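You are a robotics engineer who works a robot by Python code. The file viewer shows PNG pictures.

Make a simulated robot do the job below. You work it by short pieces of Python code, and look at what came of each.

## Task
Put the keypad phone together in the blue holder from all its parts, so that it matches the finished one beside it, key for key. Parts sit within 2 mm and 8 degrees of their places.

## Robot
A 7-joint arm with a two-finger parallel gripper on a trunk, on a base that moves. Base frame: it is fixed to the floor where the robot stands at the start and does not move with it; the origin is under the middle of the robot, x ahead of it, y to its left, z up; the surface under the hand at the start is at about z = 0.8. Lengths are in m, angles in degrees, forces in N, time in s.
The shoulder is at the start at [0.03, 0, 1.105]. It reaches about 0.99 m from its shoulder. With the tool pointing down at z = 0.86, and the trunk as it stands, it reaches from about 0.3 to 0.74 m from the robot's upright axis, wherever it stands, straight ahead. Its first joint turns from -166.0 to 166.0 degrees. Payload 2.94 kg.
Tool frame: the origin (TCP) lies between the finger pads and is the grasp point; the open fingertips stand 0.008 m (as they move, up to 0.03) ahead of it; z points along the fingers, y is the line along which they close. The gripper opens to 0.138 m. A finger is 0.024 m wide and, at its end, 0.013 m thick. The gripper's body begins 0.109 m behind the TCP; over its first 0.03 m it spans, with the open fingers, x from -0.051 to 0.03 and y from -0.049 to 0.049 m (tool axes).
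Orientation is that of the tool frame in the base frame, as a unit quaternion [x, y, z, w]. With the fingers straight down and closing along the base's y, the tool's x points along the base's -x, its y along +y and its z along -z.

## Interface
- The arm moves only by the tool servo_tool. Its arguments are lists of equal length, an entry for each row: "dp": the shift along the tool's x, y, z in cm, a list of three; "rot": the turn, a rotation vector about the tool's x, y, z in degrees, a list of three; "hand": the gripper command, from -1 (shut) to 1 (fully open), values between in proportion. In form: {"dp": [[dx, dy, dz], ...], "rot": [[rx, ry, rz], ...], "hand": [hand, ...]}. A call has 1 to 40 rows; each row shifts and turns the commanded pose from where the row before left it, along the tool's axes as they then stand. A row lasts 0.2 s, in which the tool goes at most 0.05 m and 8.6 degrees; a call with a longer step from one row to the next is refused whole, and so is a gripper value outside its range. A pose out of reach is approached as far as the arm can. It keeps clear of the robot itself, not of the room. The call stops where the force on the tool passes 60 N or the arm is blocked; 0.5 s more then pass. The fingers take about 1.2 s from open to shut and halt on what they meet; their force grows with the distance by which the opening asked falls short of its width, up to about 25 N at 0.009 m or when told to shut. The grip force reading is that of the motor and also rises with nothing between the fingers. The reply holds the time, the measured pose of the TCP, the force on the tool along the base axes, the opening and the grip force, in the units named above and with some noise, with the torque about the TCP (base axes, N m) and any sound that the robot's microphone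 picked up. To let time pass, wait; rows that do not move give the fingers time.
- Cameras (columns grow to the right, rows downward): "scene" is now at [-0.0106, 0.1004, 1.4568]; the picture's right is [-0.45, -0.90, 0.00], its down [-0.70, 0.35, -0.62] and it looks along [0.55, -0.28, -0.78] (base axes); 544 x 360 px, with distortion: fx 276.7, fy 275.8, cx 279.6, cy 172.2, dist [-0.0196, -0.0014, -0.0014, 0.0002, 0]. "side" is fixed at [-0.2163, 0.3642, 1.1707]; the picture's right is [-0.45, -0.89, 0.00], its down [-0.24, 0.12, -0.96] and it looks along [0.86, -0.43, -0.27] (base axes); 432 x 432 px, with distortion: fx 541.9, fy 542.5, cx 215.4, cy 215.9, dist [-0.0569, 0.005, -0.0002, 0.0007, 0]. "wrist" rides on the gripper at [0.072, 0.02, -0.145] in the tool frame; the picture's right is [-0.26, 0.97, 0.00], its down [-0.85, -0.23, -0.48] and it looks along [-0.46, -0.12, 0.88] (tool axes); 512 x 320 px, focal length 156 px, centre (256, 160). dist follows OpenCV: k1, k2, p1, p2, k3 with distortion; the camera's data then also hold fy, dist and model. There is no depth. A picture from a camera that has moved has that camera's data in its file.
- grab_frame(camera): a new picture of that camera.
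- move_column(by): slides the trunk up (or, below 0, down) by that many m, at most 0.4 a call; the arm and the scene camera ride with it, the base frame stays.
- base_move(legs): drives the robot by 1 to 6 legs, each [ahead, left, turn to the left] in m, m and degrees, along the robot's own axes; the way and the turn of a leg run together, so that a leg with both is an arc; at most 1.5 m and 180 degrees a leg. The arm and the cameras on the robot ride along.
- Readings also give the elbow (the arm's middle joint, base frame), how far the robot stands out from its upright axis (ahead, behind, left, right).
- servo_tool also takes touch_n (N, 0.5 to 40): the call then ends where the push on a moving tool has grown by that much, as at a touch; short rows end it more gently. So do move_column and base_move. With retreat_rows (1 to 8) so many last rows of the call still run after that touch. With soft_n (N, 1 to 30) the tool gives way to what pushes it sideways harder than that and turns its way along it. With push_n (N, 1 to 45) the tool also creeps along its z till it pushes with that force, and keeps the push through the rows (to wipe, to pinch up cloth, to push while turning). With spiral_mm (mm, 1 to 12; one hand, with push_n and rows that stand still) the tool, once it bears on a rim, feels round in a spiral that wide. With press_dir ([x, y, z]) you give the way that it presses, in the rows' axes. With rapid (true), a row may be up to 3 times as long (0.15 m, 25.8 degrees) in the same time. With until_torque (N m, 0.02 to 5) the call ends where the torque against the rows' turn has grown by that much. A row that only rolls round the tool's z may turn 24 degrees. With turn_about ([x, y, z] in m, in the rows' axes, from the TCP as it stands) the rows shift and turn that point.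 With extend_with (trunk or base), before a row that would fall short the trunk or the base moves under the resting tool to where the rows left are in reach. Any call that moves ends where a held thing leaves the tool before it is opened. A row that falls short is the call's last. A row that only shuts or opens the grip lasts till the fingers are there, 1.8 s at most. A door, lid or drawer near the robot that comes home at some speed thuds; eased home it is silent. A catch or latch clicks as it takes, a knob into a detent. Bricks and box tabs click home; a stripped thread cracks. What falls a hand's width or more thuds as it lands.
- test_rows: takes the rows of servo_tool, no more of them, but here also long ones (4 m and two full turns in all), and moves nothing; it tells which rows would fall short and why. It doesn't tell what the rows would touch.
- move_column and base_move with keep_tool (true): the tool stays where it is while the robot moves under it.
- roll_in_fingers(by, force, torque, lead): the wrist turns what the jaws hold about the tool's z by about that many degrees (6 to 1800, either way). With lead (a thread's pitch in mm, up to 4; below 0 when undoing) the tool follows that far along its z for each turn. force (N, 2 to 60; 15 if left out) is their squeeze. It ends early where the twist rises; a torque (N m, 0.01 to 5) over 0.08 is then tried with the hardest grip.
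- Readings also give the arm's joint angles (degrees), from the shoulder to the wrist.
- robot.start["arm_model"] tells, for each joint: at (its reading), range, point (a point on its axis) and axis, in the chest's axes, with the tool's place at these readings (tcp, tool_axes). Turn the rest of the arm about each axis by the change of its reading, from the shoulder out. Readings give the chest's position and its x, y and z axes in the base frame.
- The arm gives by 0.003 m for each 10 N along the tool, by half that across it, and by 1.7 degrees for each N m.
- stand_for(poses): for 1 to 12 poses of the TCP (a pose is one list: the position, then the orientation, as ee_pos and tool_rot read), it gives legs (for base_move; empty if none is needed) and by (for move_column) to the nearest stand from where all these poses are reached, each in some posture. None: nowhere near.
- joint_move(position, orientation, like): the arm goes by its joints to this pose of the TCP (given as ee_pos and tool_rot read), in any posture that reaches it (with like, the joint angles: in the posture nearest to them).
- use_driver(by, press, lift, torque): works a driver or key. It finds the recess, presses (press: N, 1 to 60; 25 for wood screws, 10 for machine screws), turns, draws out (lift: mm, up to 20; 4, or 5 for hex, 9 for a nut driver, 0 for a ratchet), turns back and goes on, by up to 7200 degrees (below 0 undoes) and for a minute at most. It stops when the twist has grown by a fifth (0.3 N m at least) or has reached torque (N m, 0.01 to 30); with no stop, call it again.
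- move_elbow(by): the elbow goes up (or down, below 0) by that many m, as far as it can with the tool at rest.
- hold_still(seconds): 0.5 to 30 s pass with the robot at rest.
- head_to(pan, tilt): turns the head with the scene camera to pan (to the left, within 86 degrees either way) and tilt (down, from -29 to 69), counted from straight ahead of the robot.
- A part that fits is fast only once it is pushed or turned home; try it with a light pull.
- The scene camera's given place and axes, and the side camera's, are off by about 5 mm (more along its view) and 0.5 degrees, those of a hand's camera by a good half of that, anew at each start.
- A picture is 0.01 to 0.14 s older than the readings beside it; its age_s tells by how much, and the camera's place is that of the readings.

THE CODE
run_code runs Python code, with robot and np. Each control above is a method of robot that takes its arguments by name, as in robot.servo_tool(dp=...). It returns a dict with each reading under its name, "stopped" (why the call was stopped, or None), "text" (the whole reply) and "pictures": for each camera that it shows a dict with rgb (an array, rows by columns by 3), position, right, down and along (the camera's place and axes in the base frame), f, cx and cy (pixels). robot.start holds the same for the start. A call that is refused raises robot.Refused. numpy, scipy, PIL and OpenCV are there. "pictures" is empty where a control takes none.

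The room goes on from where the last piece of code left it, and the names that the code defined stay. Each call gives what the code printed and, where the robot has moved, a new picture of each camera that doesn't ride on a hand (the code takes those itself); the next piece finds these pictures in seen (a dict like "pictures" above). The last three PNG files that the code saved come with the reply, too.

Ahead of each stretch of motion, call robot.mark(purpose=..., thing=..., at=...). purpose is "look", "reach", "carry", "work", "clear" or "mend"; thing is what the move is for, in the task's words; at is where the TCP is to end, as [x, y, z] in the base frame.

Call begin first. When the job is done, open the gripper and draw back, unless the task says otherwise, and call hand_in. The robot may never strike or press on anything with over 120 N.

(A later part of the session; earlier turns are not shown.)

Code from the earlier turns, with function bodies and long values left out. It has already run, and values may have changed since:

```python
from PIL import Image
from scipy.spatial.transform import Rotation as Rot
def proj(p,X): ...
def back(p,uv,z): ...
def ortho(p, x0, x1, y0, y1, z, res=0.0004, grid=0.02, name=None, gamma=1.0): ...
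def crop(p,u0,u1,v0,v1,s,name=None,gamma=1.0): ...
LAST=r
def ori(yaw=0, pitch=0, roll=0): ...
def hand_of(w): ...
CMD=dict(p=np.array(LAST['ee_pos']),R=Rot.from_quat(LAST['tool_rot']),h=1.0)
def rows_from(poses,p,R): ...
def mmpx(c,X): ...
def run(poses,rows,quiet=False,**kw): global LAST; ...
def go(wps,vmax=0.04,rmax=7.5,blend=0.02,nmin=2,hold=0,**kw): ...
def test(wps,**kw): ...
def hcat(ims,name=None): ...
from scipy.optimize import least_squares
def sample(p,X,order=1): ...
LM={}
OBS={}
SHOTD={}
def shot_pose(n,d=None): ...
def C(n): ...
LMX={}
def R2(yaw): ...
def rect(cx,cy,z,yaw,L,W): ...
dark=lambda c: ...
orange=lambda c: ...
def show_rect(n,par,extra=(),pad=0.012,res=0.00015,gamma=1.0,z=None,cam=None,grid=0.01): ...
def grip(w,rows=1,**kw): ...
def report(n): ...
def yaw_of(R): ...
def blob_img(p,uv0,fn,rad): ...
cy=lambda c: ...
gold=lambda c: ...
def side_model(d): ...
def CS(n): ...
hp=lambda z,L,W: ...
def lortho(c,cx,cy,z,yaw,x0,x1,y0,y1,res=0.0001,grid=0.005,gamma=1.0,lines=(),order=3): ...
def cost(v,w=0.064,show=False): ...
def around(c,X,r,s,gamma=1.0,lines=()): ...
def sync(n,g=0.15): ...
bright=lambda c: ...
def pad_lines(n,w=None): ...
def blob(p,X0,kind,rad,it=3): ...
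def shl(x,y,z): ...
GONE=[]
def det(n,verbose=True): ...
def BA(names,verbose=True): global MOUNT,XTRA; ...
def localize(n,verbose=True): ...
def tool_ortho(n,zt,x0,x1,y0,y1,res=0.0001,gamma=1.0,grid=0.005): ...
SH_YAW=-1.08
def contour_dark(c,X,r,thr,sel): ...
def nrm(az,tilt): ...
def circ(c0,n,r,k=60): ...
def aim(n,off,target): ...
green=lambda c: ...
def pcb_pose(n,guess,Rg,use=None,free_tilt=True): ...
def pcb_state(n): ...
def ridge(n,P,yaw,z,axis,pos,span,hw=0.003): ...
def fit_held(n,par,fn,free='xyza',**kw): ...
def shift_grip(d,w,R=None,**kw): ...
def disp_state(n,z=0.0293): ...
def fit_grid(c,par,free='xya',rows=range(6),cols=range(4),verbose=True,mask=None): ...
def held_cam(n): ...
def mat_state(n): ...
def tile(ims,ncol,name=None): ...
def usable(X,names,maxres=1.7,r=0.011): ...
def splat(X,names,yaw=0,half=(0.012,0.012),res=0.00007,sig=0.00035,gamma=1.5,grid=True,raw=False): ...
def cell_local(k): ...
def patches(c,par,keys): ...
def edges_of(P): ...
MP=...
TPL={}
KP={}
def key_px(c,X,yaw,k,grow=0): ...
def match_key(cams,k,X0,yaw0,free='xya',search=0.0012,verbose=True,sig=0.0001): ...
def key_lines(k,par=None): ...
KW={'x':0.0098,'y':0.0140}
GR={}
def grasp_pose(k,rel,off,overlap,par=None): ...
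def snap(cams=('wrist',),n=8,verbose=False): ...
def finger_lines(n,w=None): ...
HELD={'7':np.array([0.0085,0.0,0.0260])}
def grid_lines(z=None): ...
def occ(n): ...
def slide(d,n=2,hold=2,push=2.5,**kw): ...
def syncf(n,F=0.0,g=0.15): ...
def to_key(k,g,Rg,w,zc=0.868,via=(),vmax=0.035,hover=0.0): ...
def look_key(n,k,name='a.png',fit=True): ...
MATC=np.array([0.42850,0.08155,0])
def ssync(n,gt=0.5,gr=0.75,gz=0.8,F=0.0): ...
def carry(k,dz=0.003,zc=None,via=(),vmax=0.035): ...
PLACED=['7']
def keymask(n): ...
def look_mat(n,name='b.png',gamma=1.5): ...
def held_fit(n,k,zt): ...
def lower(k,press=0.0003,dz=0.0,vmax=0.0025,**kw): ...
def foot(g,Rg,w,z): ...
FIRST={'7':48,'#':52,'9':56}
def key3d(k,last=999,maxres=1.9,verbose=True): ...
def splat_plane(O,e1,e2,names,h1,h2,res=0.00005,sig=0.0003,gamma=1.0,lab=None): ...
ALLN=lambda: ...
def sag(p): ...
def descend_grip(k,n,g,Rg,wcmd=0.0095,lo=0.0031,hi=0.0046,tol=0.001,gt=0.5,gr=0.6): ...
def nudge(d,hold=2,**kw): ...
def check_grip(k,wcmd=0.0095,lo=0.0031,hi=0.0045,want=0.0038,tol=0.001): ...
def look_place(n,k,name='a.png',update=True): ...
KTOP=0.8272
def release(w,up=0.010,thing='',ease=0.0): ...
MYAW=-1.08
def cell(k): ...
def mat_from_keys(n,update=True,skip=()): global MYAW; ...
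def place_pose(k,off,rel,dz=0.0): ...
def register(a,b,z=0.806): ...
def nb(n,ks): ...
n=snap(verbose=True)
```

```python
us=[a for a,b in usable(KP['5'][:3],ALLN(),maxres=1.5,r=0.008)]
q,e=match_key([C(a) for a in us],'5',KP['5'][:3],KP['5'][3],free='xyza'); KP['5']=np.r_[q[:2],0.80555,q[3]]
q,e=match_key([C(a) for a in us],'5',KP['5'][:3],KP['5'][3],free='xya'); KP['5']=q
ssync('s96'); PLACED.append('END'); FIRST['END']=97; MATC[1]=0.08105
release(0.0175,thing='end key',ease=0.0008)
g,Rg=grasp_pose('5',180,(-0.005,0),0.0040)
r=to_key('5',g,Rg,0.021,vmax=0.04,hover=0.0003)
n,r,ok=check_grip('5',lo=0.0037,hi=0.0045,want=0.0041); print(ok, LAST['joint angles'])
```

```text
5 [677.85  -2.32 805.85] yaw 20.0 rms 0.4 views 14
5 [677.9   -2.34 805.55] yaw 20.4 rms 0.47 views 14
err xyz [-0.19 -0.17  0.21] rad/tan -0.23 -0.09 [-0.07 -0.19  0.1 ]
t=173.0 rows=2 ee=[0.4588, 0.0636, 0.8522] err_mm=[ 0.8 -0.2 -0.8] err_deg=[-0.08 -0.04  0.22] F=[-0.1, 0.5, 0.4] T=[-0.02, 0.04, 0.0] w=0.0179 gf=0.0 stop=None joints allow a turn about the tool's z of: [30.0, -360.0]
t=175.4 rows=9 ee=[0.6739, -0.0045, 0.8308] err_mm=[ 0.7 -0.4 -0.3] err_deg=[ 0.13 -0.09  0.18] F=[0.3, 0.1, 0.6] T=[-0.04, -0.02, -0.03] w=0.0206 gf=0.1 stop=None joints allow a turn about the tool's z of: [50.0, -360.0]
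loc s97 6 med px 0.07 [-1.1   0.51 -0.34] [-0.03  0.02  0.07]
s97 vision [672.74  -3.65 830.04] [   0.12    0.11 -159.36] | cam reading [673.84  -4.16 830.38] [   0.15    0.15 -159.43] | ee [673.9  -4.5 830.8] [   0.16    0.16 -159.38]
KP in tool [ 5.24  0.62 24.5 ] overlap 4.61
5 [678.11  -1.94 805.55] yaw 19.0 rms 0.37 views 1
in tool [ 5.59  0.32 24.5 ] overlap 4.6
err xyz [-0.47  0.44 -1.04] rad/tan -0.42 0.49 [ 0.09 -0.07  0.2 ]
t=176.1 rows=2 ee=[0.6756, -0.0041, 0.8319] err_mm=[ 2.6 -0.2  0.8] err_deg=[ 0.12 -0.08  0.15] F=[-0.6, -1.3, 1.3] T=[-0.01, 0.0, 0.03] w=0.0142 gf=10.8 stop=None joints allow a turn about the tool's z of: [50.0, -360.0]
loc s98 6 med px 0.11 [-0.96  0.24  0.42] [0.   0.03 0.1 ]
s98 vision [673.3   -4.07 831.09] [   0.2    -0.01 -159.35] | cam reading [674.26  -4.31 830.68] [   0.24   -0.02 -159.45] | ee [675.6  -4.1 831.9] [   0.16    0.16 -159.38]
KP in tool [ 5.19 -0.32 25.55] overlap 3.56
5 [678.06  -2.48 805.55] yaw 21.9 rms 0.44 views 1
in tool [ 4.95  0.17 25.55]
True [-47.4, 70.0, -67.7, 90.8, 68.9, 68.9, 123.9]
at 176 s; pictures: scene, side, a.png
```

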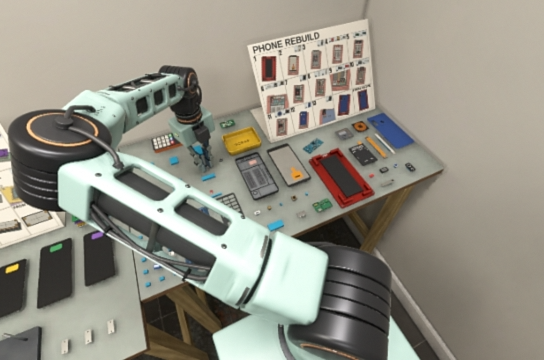

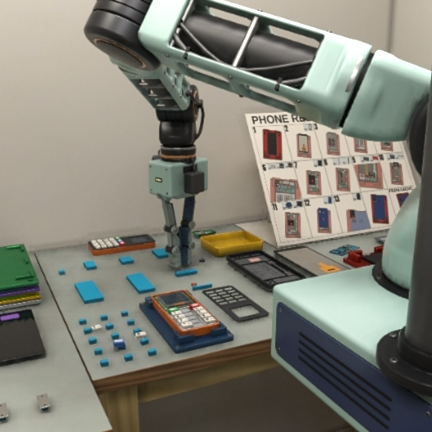

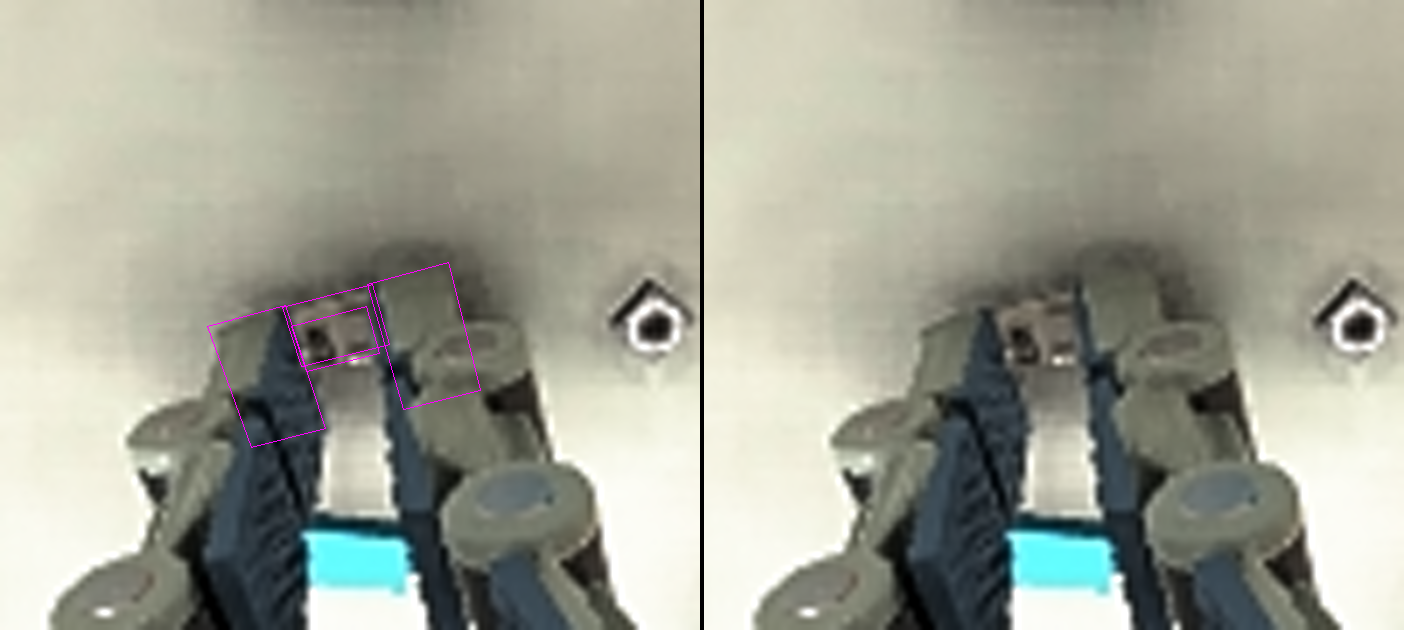

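```python
HELD['5']=np.array([0.0051,0.0001,0.0254])
ssync('s98'); r=carry('5',dz=0.0082,vmax=0.04); print(LAST['joint angles']); n=snap(verbose=True); look_place(n,'5')
```

```text
err xyz [ 0.3  -0.13  0.04] rad/tan 0.28 -0.17 [ 0.   -0.13  0.18]
t=178.5 rows=10 ee=[0.4245, 0.0815, 0.8617] err_mm=[1.5 0.3 1. ] err_deg=[-0.23  0.12 -0.17] F=[-0.3, 0.1, 0.3] T=[0.02, 0.04, 0.06] w=0.0142 gf=10.6 stop=None joints allow a turn about the tool's z of: [30.0, -360.0]
[-92.2, 58.4, -80.9, 135.4, 71.8, 62.1, 145.3]
loc s99 22 med px 0.07 [-0.47 -0.62 -0.95] [-0.01 -0.09  0.02]
s99 vision [423.71  80.71 861.25] [  0.03   0.2  178.71] | cam reading [424.18  81.33 862.2 ] [  0.18   0.19 178.69] | ee [424.5  81.5 861.7] [  0.18   0.36 178.74]
1 [ 0.17 -0.13] 0.1; CALL [-0.13  0.04] 0.36; 3 [-0.14 -0.03] 0.41; END [0.11 0.12] 0.2; 
mat shift [0.01 0.08 0.12] now [428.06  81.13] -0.97
held 5 fit in tool [ 4.95  0.17 25.4 ] rms 0.54 | model minus cell [ 0.73 -0.69  8.65]
at 179 s; pictures: scene, side, a.png
```

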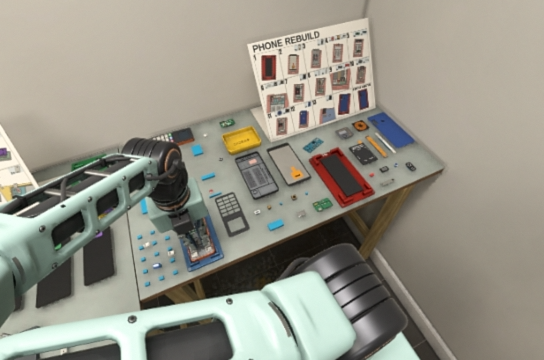

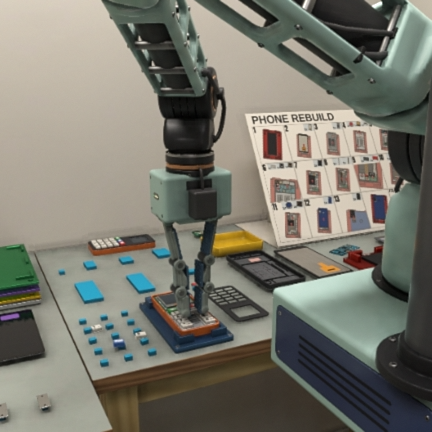

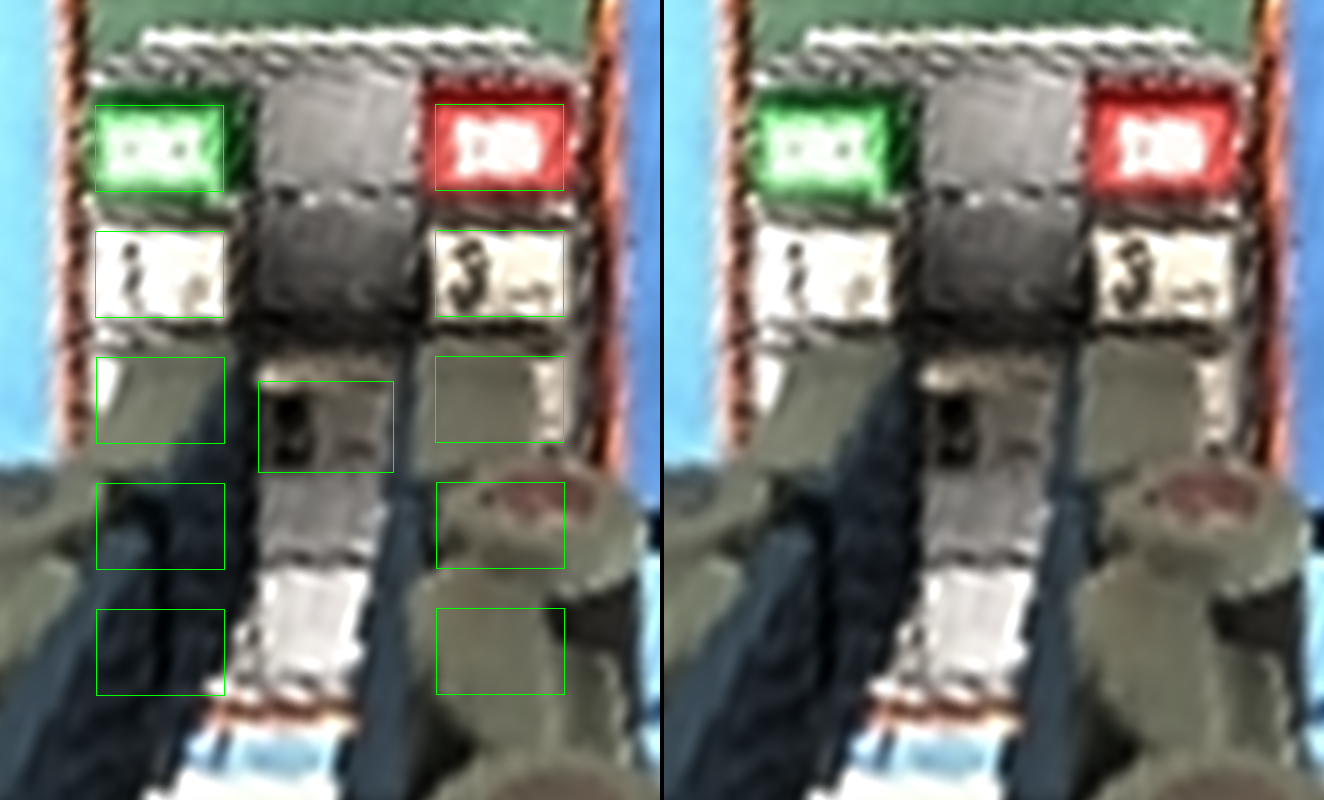

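```python
HELD['5'][0]=0.0050
ssync('s99',gt=0.55,gr=0.55)
r=lower('5',press=0.0,dz=0.0039)
n=snap(verbose=True); look_place(n,'5')
```

```text
err xyz [ 0.76 -0.53  0.54] rad/tan 0.46 -0.8 [-0.13  0.02 -0.2 ]
t=179.6 rows=5 ee=[0.425, 0.0829, 0.8564] err_mm=[ 1.9  1.6 -0.1] err_deg=[-0.09  0.11 -0.14] F=[-0.3, 0.1, -0.5] T=[-0.01, 0.0, 0.03] w=0.0142 gf=11.3 stop=None mean force: [-0.12, -0.17, 0.36] joints allow a turn about the tool's z of: [30.0, -360.0]
loc s100 22 med px 0.05 [-0.65 -0.93 -0.67] [-0.03 -0.08  0.12]
s100 vision [423.34  82.16 856.82] [  0.02   0.14 178.71] | cam reading [423.98  83.09 857.49] [  0.14   0.1  178.6 ] | ee [425.   82.9 856.4] [  0.18   0.18 178.74]
1 [ 0.15 -0.18] 0.11; CALL [-0.08  0.1 ] 0.34; 3 [-0.19 -0.13] 0.52; END [0.11 0.19] 0.21; 
mat shift [ 0.13 -0.16  0.12] now [428.19  80.97] -0.84
held 5 fit in tool [ 4.94  0.17 25.4 ] rms 0.51 | model minus cell [0.13 0.94 4.22]
at 180 s; pictures: scene, side, a.png
```

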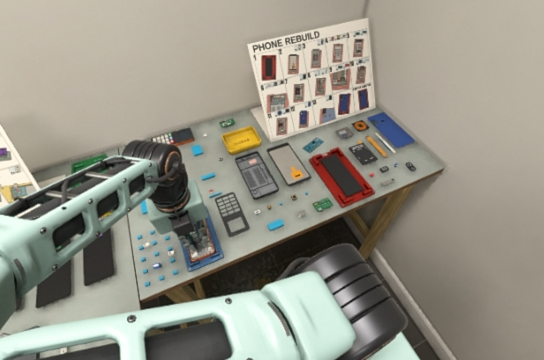

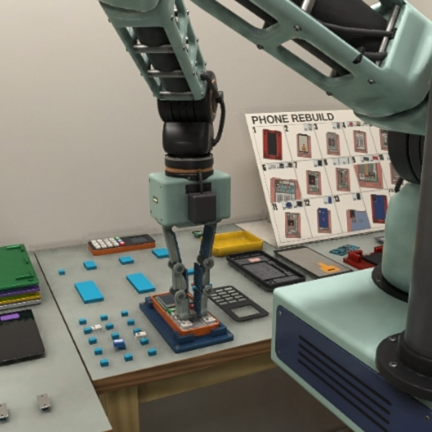

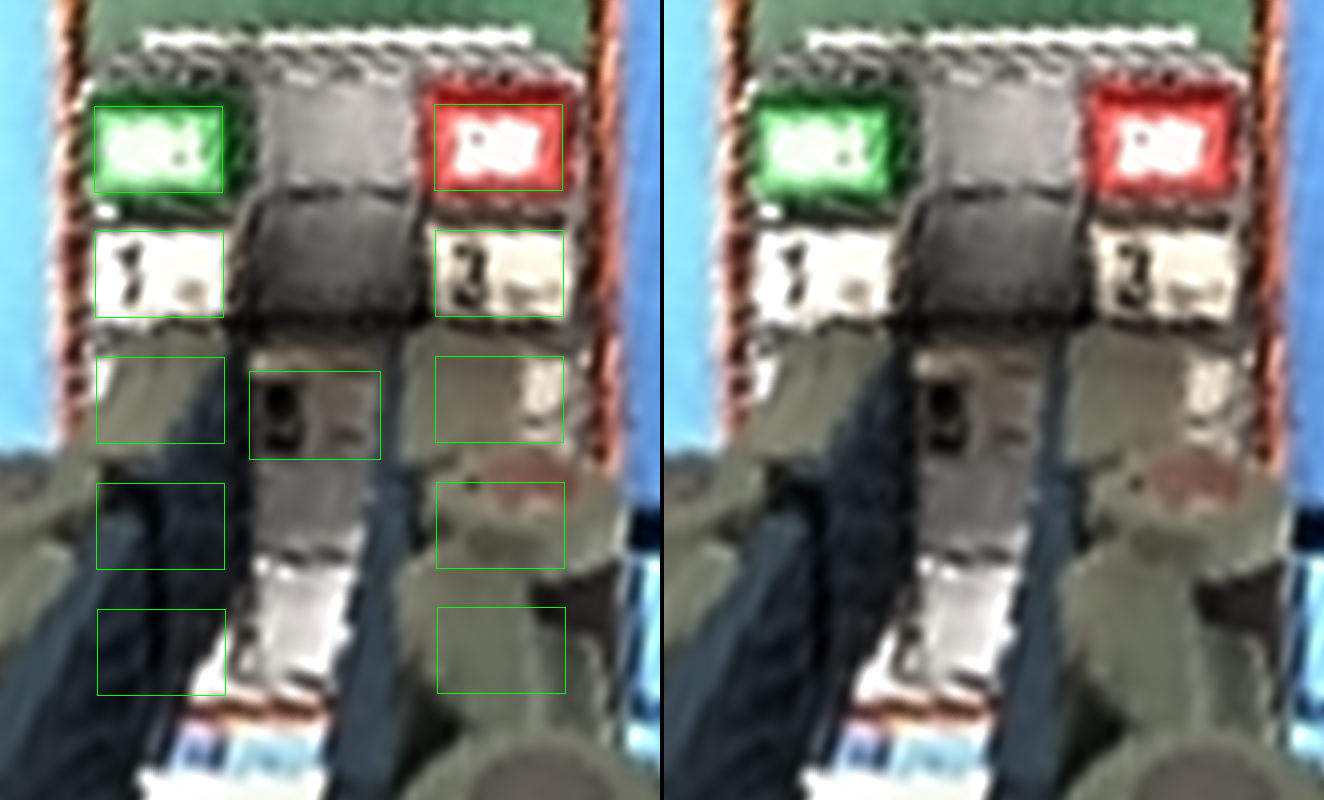

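```python
MYAW=-0.97; MATC[:2]=[0.42813,0.08105]
def trim(k,n,dz,g=0.65):
    ssync(n,gt=g,gr=g,gz=0.7); pp,Rp=place_pose(k,HELD[k],GR[k]['rel'],dz); d=pp-CMD['p']; print('cmd',(d*1000).round(2))
    poses=[(pp,CMD['R'],CMD['h'])]*2
    r=run(poses,rows_from(poses,CMD['p'],CMD['R']),quiet=True); n=snap(verbose=False); look_place(n,k,update=False); return n
n=trim('5','s100',0.0038)
```

```text
err xyz [0.27 0.84 0.32] rad/tan 0.6 0.65 [-0.07  0.01 -0.17]
cmd [-0.11 -0.63 -0.33]
t=180.1 rows=2 ee=[0.4232, 0.0814, 0.8575] err_mm=[0.1 0.2 1.1] err_deg=[-0.08  0.11 -0.11] F=[0.5, -0.8, -0.6] T=[0.03, 0.0, -0.01] w=0.0142 gf=10.6 stop=None joints allow a turn about the tool's z of: [30.0, -360.0]
1 [ 0.03 -0.27] 0.2; CALL [-0.1  -0.01] 0.32; 3 [-0.06  0.04] 0.48; END [0.12 0.08] 0.19; 
mat shift [-0.24 -0.5   0.21] now [428.13  81.05] -0.97
held 5 fit in tool [ 4.99  0.15 25.4 ] rms 0.54 | model minus cell [-0.31 -0.05  4.24]
at 180 s; pictures: scene, side, a.png
```

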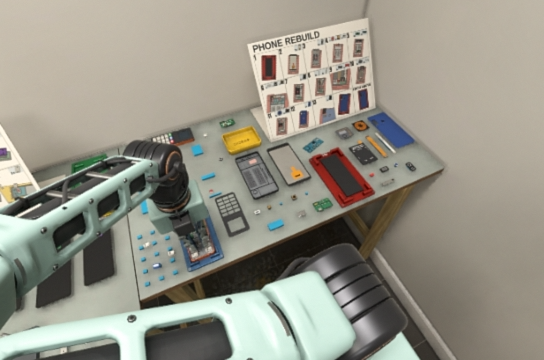

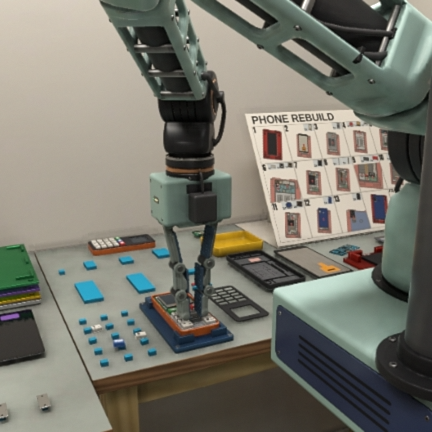

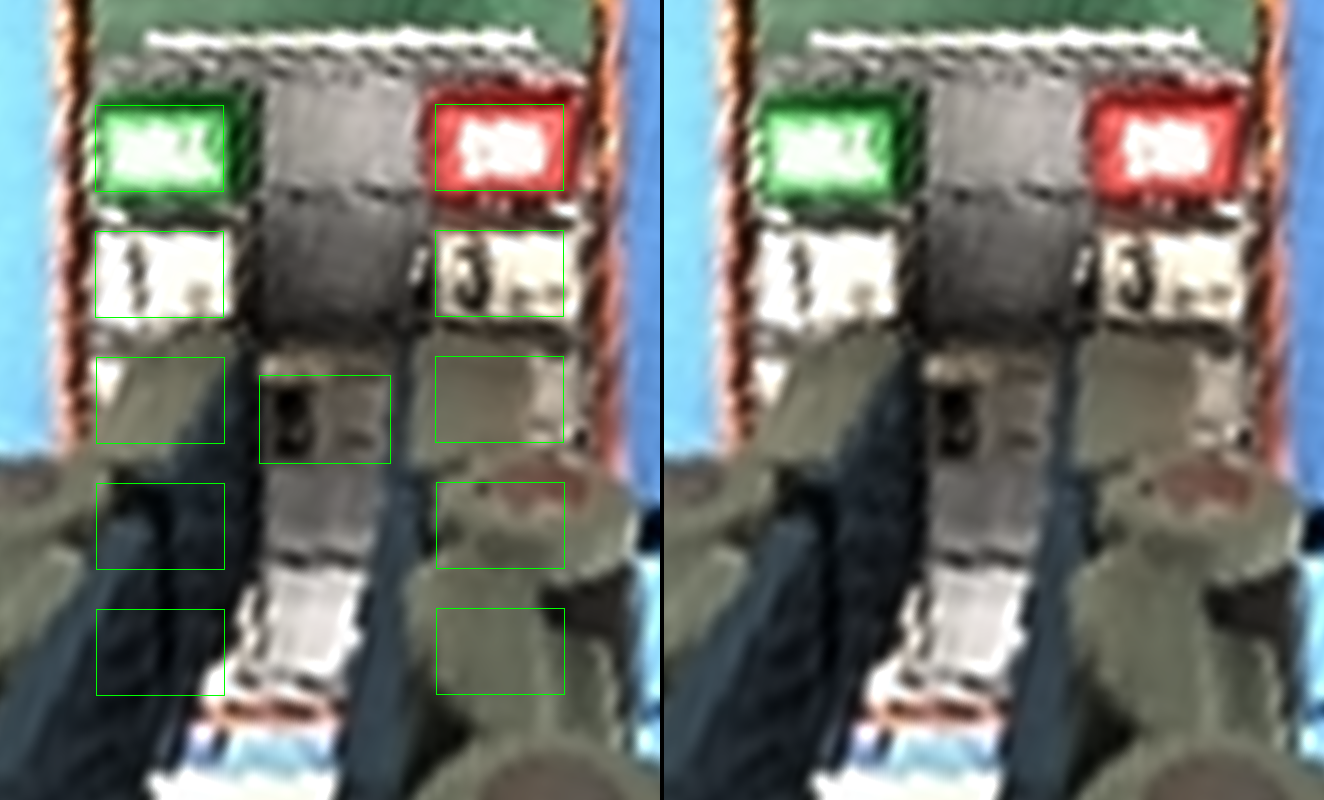

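```python
MATC[:2]=[0.42792,0.08062]
robot.mark(purpose='clear',thing='key 5',at=(CMD['p']+[0,0,0.012]).tolist())
r=grip(0.0172)
PLACED.append('5'); FIRST['5']=102
n=snap(verbose=True); mat_from_keys(n,False,skip=('5',))
q,e=match_key([C(n)],'5',np.r_[cell('5')[:2],KTOP],MYAW); print((q[:2]-cell('5')[:2])*1000)
c=C(n); L=[rect(*cell(kk)[:2],KTOP,MYAW,0.0086,0.0128) for kk in PLACED]
hcat([lortho(c,MATC[0],MATC[1],KTOP,SH_YAW,-0.04,0.04,-0.033,0.033,res=0.0001,grid=0,gamma=1.0,lines=L),lortho(c,MATC[0],MATC[1],KTOP,SH_YAW,-0.04,0.04,-0.033,0.033,res=0.0001,grid=0,gamma=1.0)]).save('a.png')
```

```text
t=180.7 rows=1 ee=[0.4232, 0.0814, 0.8578] err_mm=[0.1 0.2 1.4] err_deg=[-0.08  0.11 -0.11] F=[-0.4, 0.5, 0.5] T=[0.04, 0.02, 0.02] w=0.0176 gf=0.1 stop=None mean force: [-0.68, -0.17, 1.3] joints allow a turn about the tool's z of: [30.0, -360.0]
loc s102 22 med px 0.07 [-0.91 -0.77 -0.73] [ 0.04 -0.09  0.01]
s102 vision [422.8   81.19 857.05] [ -0.1    0.18 178.7 ] | cam reading [423.71  81.95 857.78] [  0.04   0.24 178.69] | ee [423.2  81.4 857.8] [  0.18   0.18 178.74]
1 [ 0.15 -0.3 ] 0.27; CALL [-0.13 -0.04] 0.33; 3 [-0.06  0.06] 0.48; END [0.05 0.22] 0.22; 5 [ 0.15 -0.1 ] 0.41; 
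mat shift [-0.06  0.07  0.05] now [427.92  80.62] -0.97
5 [427.92  80.63 827.2 ] yaw -3.7 rms 0.39 views 1
[0.00242685 0.01490871]
at 181 s; pictures: scene, side, a.png
```

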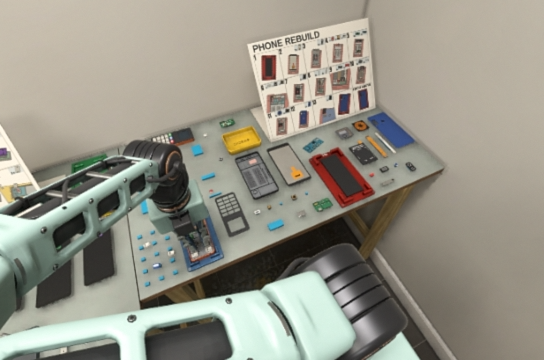

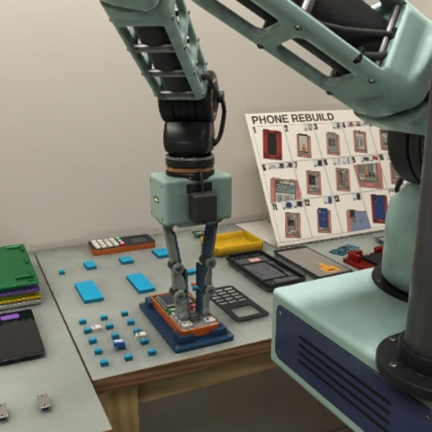

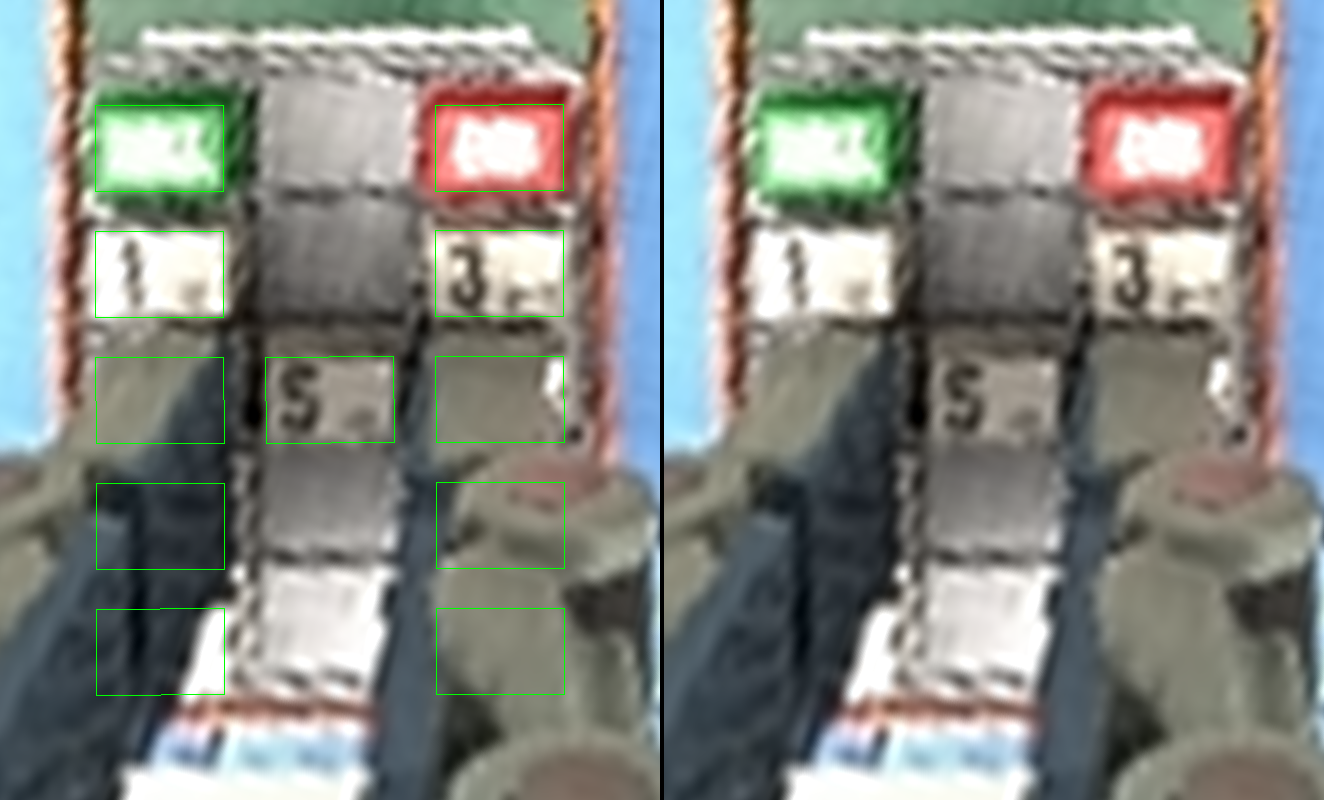

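```python
us=[a for a,b in usable(KP['0'][:3],ALLN(),maxres=1.5,r=0.008)]; print(us)
q,e=match_key([C(a) for a in us],'0',KP['0'][:3],KP['0'][3],free='xyza')
q,e=match_key([C(a) for a in us],'0',np.r_[q[:2],0.80555],q[3],free='xya'); KP['0']=q
KW['x']=0.0097
g,Rg=grasp_pose('0',90,(0,-0.003),0.0041); print(g)
body=[g+Rg.apply([[0.03,0.045,0],[0.03,-0.045,0],[-0.03,-0.045,0],[-0.03,-0.025,0],[-0.051,-0.025,0],[-0.051,0.025,0],[-0.03,0.025,0],[-0.03,0.045,0],[0.03,0.045,0]])]; body[0][:,2]=0.799
hcat([lortho(C('s63'),0.82,-0.04,0.799,0,-0.07,0.08,-0.07,0.07,res=0.0002,grid=0.01,gamma=1.4,lines=foot(g,Rg,0.017,0.799)+body),splat(q[:3],us,yaw=q[3],res=0.00005,sig=0.0003)]).save('a.png')
print(test([(CMD['p']+[0,0,0.016],None,None),(np.array([0.62,0.02,0.875]),ori(-103),None),(g+[-0.01,0,0.03],Rg,None),(g,Rg,None)]))
```

```text
['s65']
0 [808.25 -41.87 806.09] yaw -116.7 rms 0.3 views 1
0 [808.33 -42.07 805.55] yaw -116.8 rms 0.3 views 1
[ 0.80565484 -0.04071974  0.83003679]
every row is in reach
at 181 s; pictures: scene, side, a.png
```

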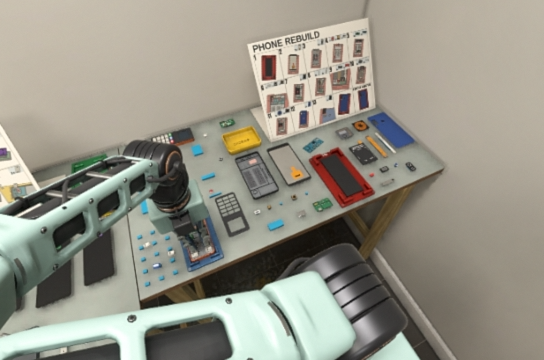

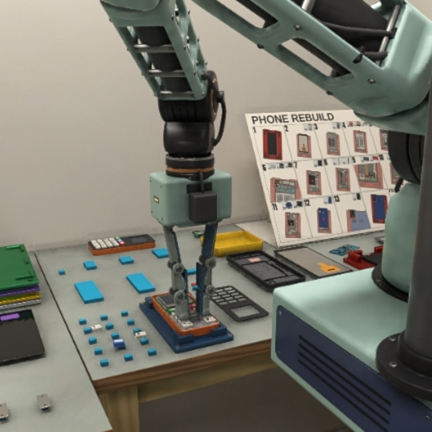

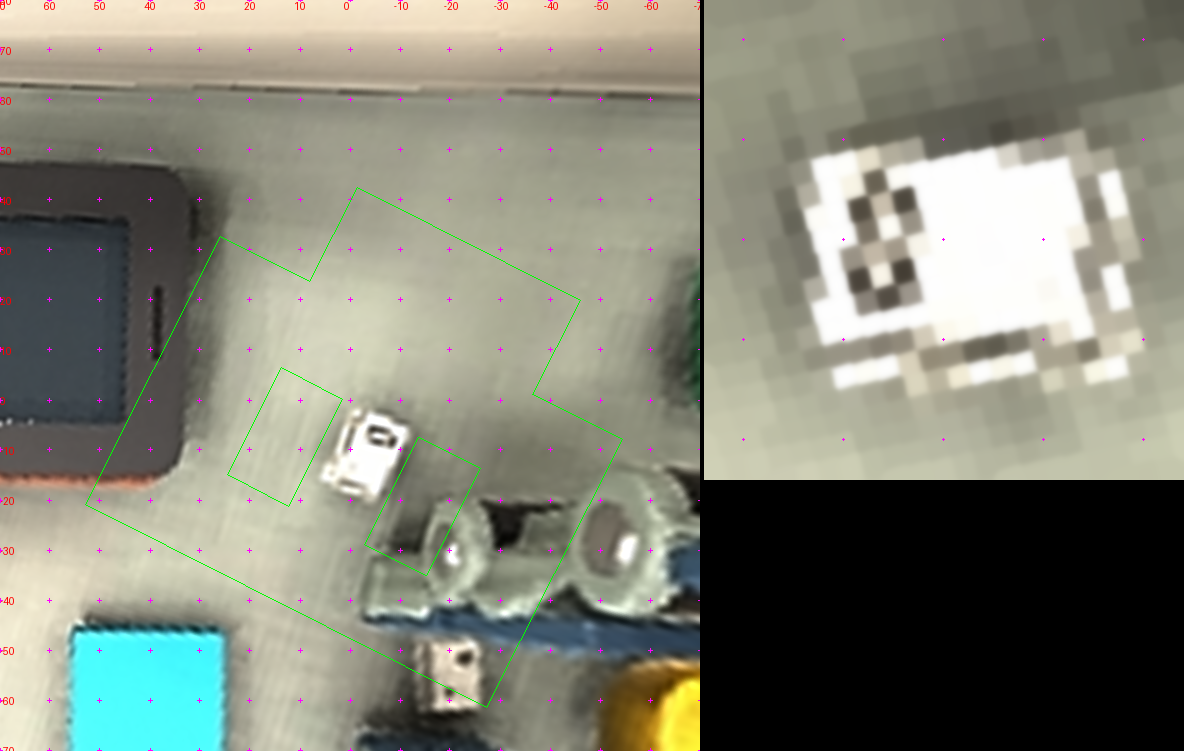

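```python
KP['0']=np.array([0.8086,-0.0423,0.80555,-114.5])
ssync('s102',F=0.6)
g,Rg=grasp_pose('0',90,(0,0.003),0.0041); print(g)
robot.mark(purpose='reach',thing='key 0',at=g.tolist())
p0=CMD['p'].copy(); t=g+[0,0,0.0065]
wps=[(p0+[0,0,0.016],None,None),(np.array([0.62,0.02,0.876]),ori(-103),None),(t+[-0.004,0,0.026],Rg,hand_of(0.0165)),(t,Rg,hand_of(0.0165))]
print(test(wps))
r=go(wps,vmax=0.04,blend=0.01)
n=snap(verbose=True); look_key(n,'0')
for k in('0','8'): match_key([C(a) for a in(n,'s63','s64','s65')],k,KP['0'][:3],KP['0'][3])
T_=[Image.fromarray((255-255*TPL[k][::-1,::-1]/TPL[k].max()).astype(np.uint8)).convert('RGB').resize((400,320)) for k in('0','8')]
hcat([lortho(C(n),*KP['0'],-0.012,0.012,-0.012,0.012,res=0.00005,gamma=1.0,lines=[rect(*KP['0'],0.0086,0.0128)])]+T_).save('b.png')
```

```text
err xyz [-0.34 -0.05  0.35] rad/tan -0.32 0.1 [-0.08 -0.07 -0.16]
[ 0.81132988 -0.04354408  0.83003679]
every row is in reach
t=186.0 rows=24 ee=[0.8124, -0.0428, 0.8349] err_mm=[ 1.1  0.7 -1.6] err_deg=[0.16 0.2  0.01] F=[-0.4, 0.0, 0.6] T=[0.0, 0.02, -0.02] w=0.0169 gf=0.0 stop=None joints allow a turn about the tool's z of: [160.0, -190.0]
   q [-18.2, 74.5, -47.3, 44.7, 47.4, 74.5, 10.2] chest [0.101, -0.0702, 1.1053]
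no landmarks
no landmarks
s103 vision [810.77 -42.53 834.13] [  0.04   0.21 -24.39] | cam reading [810.77 -42.53 834.13] [  0.04   0.21 -24.39] | ee [812.4 -42.8 834.9] [  0.12   0.23 -24.49]
0 [808.25 -41.11 805.55] yaw -118.0 rms 0.26 views 1
KP in tool [ 1.97 -0.69 28.59] overlap 0.0
0 [808.3  -41.91 805.55] yaw -117.3 rms 0.66 views 4
8 [808.36 -41.69 805.55] yaw -121.2 rms 0.68 views 4
at 186 s; pictures: scene, side, a.png, b.png
```

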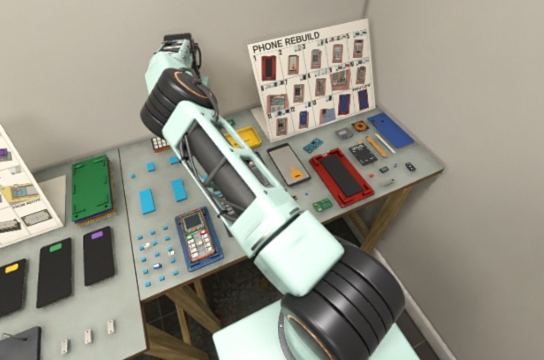

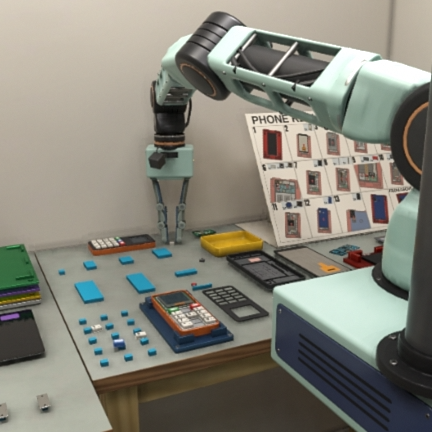

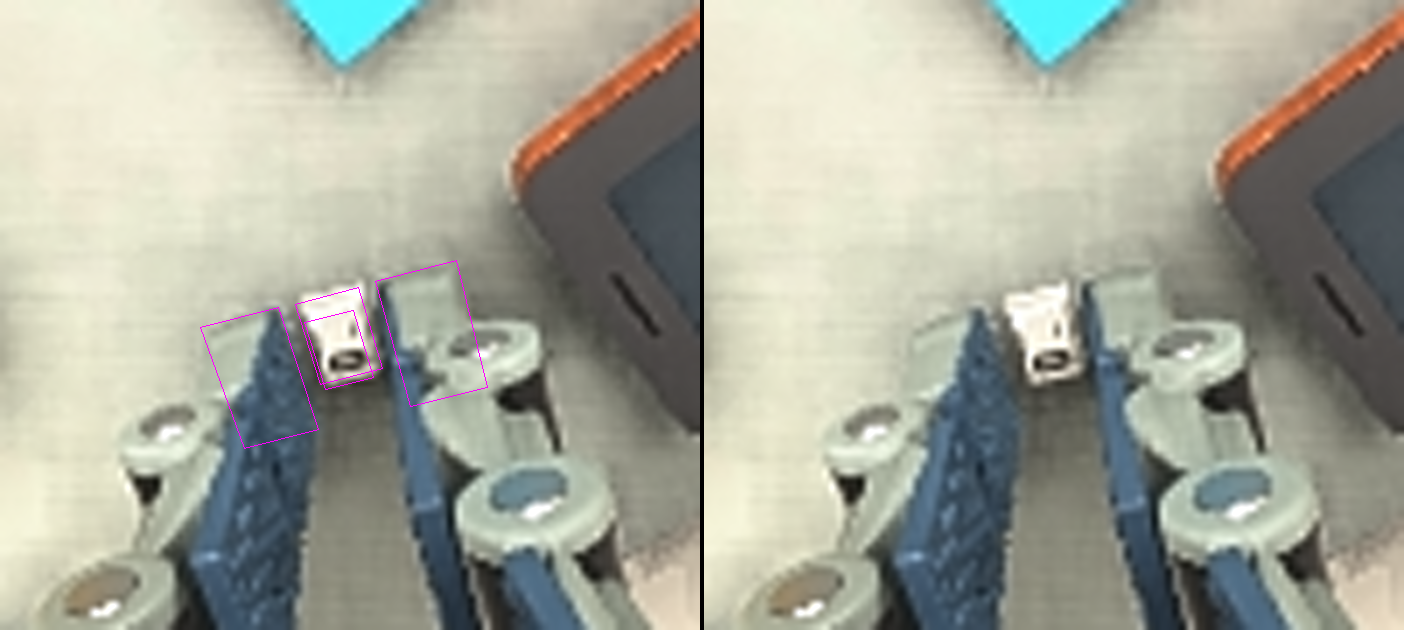

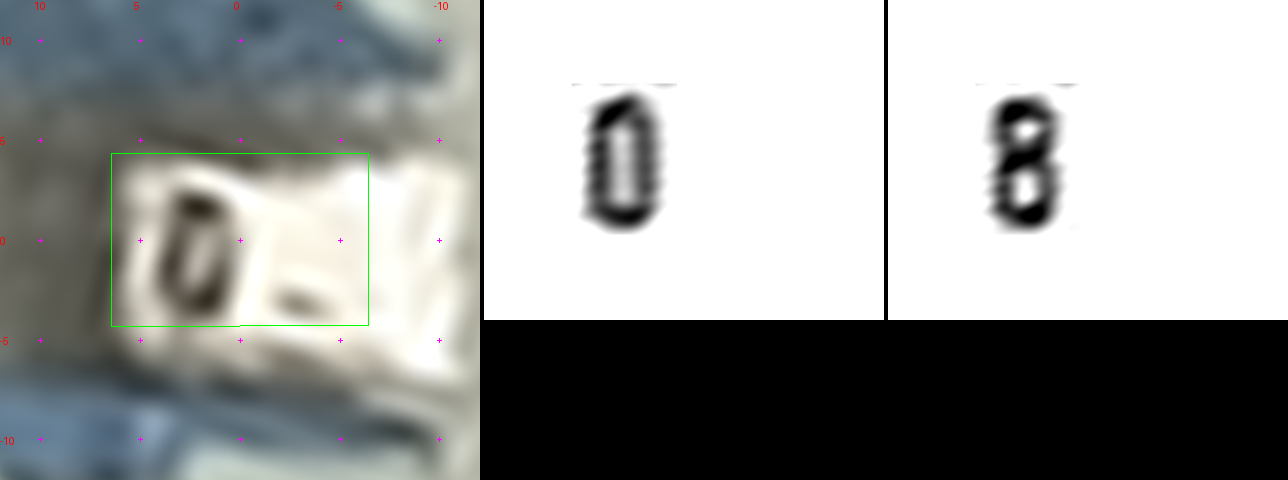

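```python
crop(C('s103'),0,512,0,320,2.5,gamma=1.5).save('a.png')
ortho(C('s63'),0.70,0.88,-0.04,0.12,0.8058,res=0.0003,grid=0.02,gamma=1.4).save('b.png')
print({k:(v[1]*1000).round(1) for k,v in LM.items() if k in('stDi','stSp','stBa')}, [k for k in LMX if k.startswith('st')])
```

```text
{'stSp': array([737.4, 203.6, 805.8]), 'stBa': array([749.7, 148.5, 805.8]), 'stDi': array([749.5,  79.5, 805.8])} ['st01', 'st02', 'st10', 'st12', 'st20', 'st22', 'st30', 'st31', 'st32', 'st40', 'st41', 'stSp', 'stBa', 'stA', 'stB', 'stC', 'stE', 'stF']
at 186 s; pictures: a.png, b.png
```

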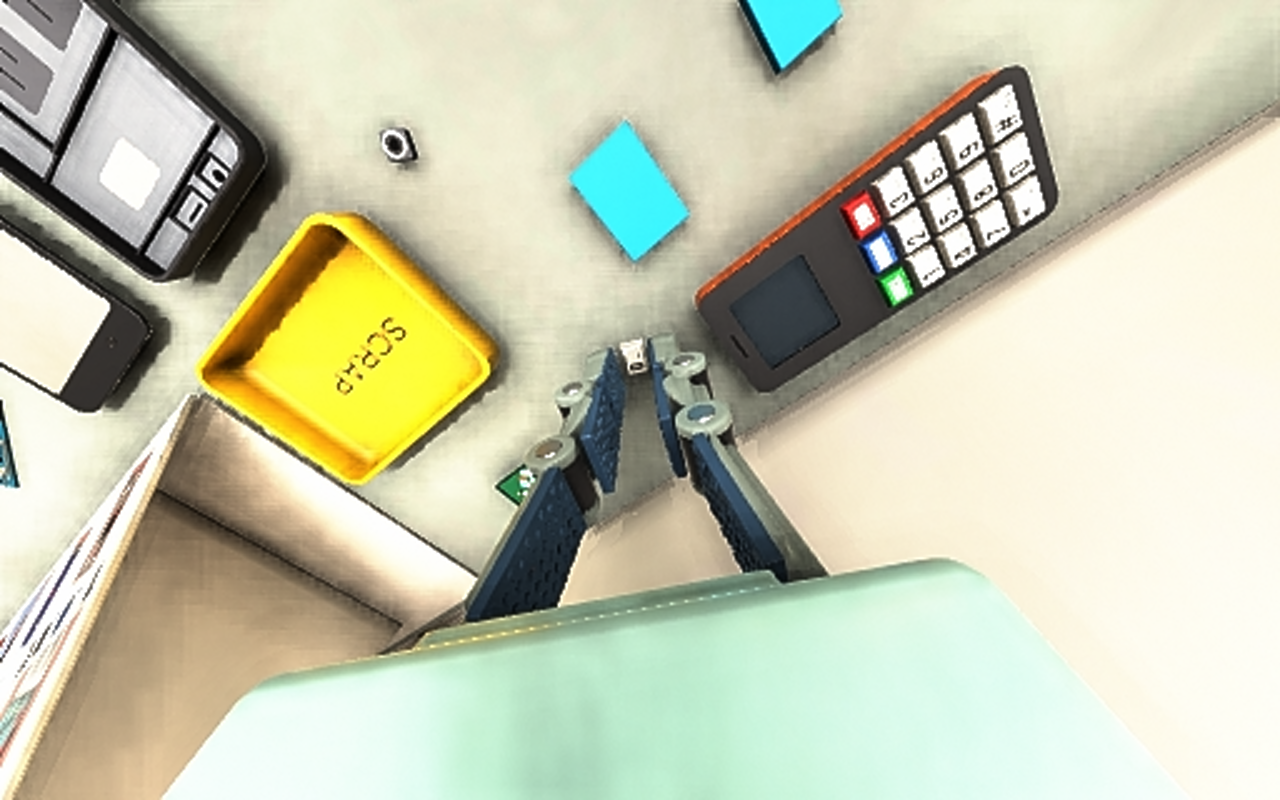

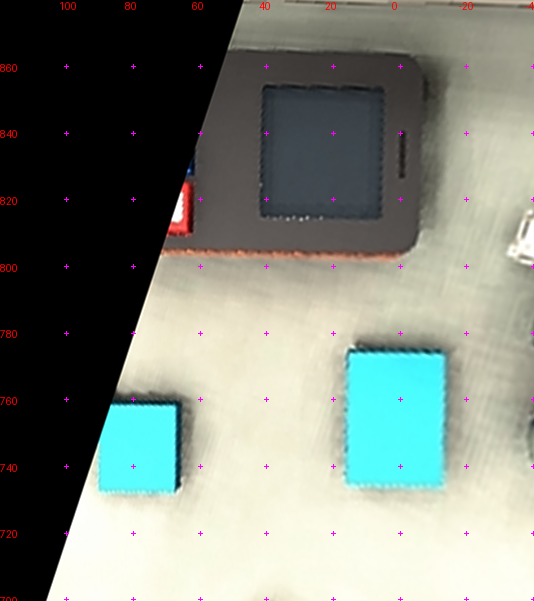

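```python
B=[blob(C(m),[0.7545,0.0015,0.8058],'stand',0.027)[0] for m in('s63','s64','s65')]; print((np.array(B)*1000).round(2))
LM['stMat']=('stand',np.mean(B,0),0.027); LMX['stMat']=np.mean(B,0)
def darkspot(c,X,r=0.003):
    X=np.array(X,float); dx,dy=np.meshgrid(np.arange(-r,r+1e-9,0.0001),np.arange(-r,r+1e-9,0.0001),indexing='ij'); m=np.hypot(dx,dy)<r
    for i in range(5):
        v=sample(c,np.stack([X[0]+dx,X[1]+dy,X[2]+0*dx],-1)).mean(-1); w=np.clip(130-v,0,None)*m; X[0]+=(w*dx).sum()/w.sum(); X[1]+=(w*dy).sum()/w.sum()
    return X
X0=back(C('s103'),np.array([397/2.5,143/2.5]),0.8045); obs=[]
for m in('s56','s57','s59','s63','s64','s75','s76','s97','s98'):
    try:
        Xm=darkspot(C(m),X0); obs.append((C(m)['position'],Xm)); print(m,(Xm*1000).round(2))
    except Exception as e: pass
def f(X): return np.concatenate([((o+(x-o)*(X[2]-o[2])/(x[2]-o[2]))-X)[:2]*1000 for o,x in obs])
s=least_squares(f,X0,loss='soft_l1',f_scale=0.2,x_scale=1e-3); XCM=s.x; print((XCM*1000).round(2),np.abs(s.fun).round(2))
def loc_far(n):
    SHOTD[n]=np.zeros(6)
    for it in range(2):
        c=C(n); o={}
        b=blob(c,LMX['stMat'],'stand',0.027); o['stMat']=(proj(c,b[0]),)
        LMX['xcm']=XCM; o['xcm']=(proj(c,darkspot(c,XCM)),)
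        for k in('3','6','9','#','2','8','4','7'):
            X=MP[:3]+R2(MP[3])@cell_local(k); LMX['xf'+k]=X; q,e=match_key([c],k,X,MP[3],free='xy',verbose=False,search=0.0015)
            if e<0.6: o['xf'+k]=(proj(c,q[:3]),)
        OBS[n]=o; localize(n,it==1)
    report(n)
GONE+=['xf','xcm']
loc_far('s103')
```

```text
[[754.11   1.53 805.8 ]
 [753.62   1.7  805.8 ]
 [753.7    1.65 805.8 ]]
s56 [684.56 -55.59 804.5 ]
s57 [684.36 -55.37 804.5 ]
s59 [684.29 -55.37 804.5 ]
s63 [684.22 -55.36 804.5 ]
s64 [684.09 -55.05 804.5 ]
s75 [684.88 -53.24 804.5 ]
s76 [686.57 -52.01 804.5 ]
s97 [684.75 -54.75 804.5 ]
s98 [684.64 -54.98 804.5 ]
[684.54 -55.15 804.31] [0.09 0.52 0.11 0.3  0.18 0.31 0.44 0.29 0.56 0.02 0.37 1.74 2.06 2.96 0.14 0.34 0.03 0.11]
loc s103 10 med px 0.07 [ 0.36 -1.42  0.77] [ 0.1  -0.05 -0.27]
s103 vision [811.13 -43.94 834.91] [  0.15   0.19 -24.66] | cam reading [810.77 -42.53 834.13] [  0.04   0.21 -24.39] | ee [812.4 -42.8 834.9] [  0.12   0.23 -24.49]
at 186 s; pictures: none, as the robot has not moved
```

```python
q,e=match_key([C('s103')],'0',KP['0'][:3],-116); KP['0']=np.r_[q[:3],-116.3]
g,Rg=grasp_pose('0',90,(0,0.003),0.0042)
ssync('s103',gt=0.7,gr=0.7,gz=0.85)
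Rt=Rot.from_euler('z',-1.6,degrees=True)*CMD['R']
r=go([(np.r_[g[:2],CMD['p'][2]-0.001],Rt,None),(g,Rt,None)],vmax=0.005,blend=0.001,touch_n=2.5,quiet=True)
n=snap(); loc_far(n); look_key(n,'0')
```

```text
0 [808.89 -42.68 805.55] yaw -118.3 rms 0.26 views 1
err xyz [-0.2  -0.4  -1.63] rad/tan -0.22 -0.39 [ 0.18  0.15 -0.16]
t=187.0 rows=4 ee=[0.8099, -0.0431, 0.8302] err_mm=[-1.7  0.9  0.3] err_deg=[-0.    0.09  0.11] F=[0.1, 0.6, 0.5] T=[-0.01, 0.01, -0.01] w=0.0169 gf=0.1 stop=None joints allow a turn about the tool's z of: [160.0, -200.0]
loc s104 10 med px 0.05 [-0.16 -0.89  0.04] [ 0.07 -0.04 -0.22]
s104 vision [811.04 -43.72 829.79] [  0.3    0.16 -26.19] | cam reading [811.21 -42.83 829.75] [  0.23   0.18 -25.97] | ee [809.9 -43.1 830.2] [  0.     0.12 -26.02]
0 [808.73 -42.61 805.55] yaw -116.2 rms 0.2 views 1
KP in tool [ 2.29 -0.13 24.25] overlap 4.34
at 187 s; pictures: scene, side, a.png
```

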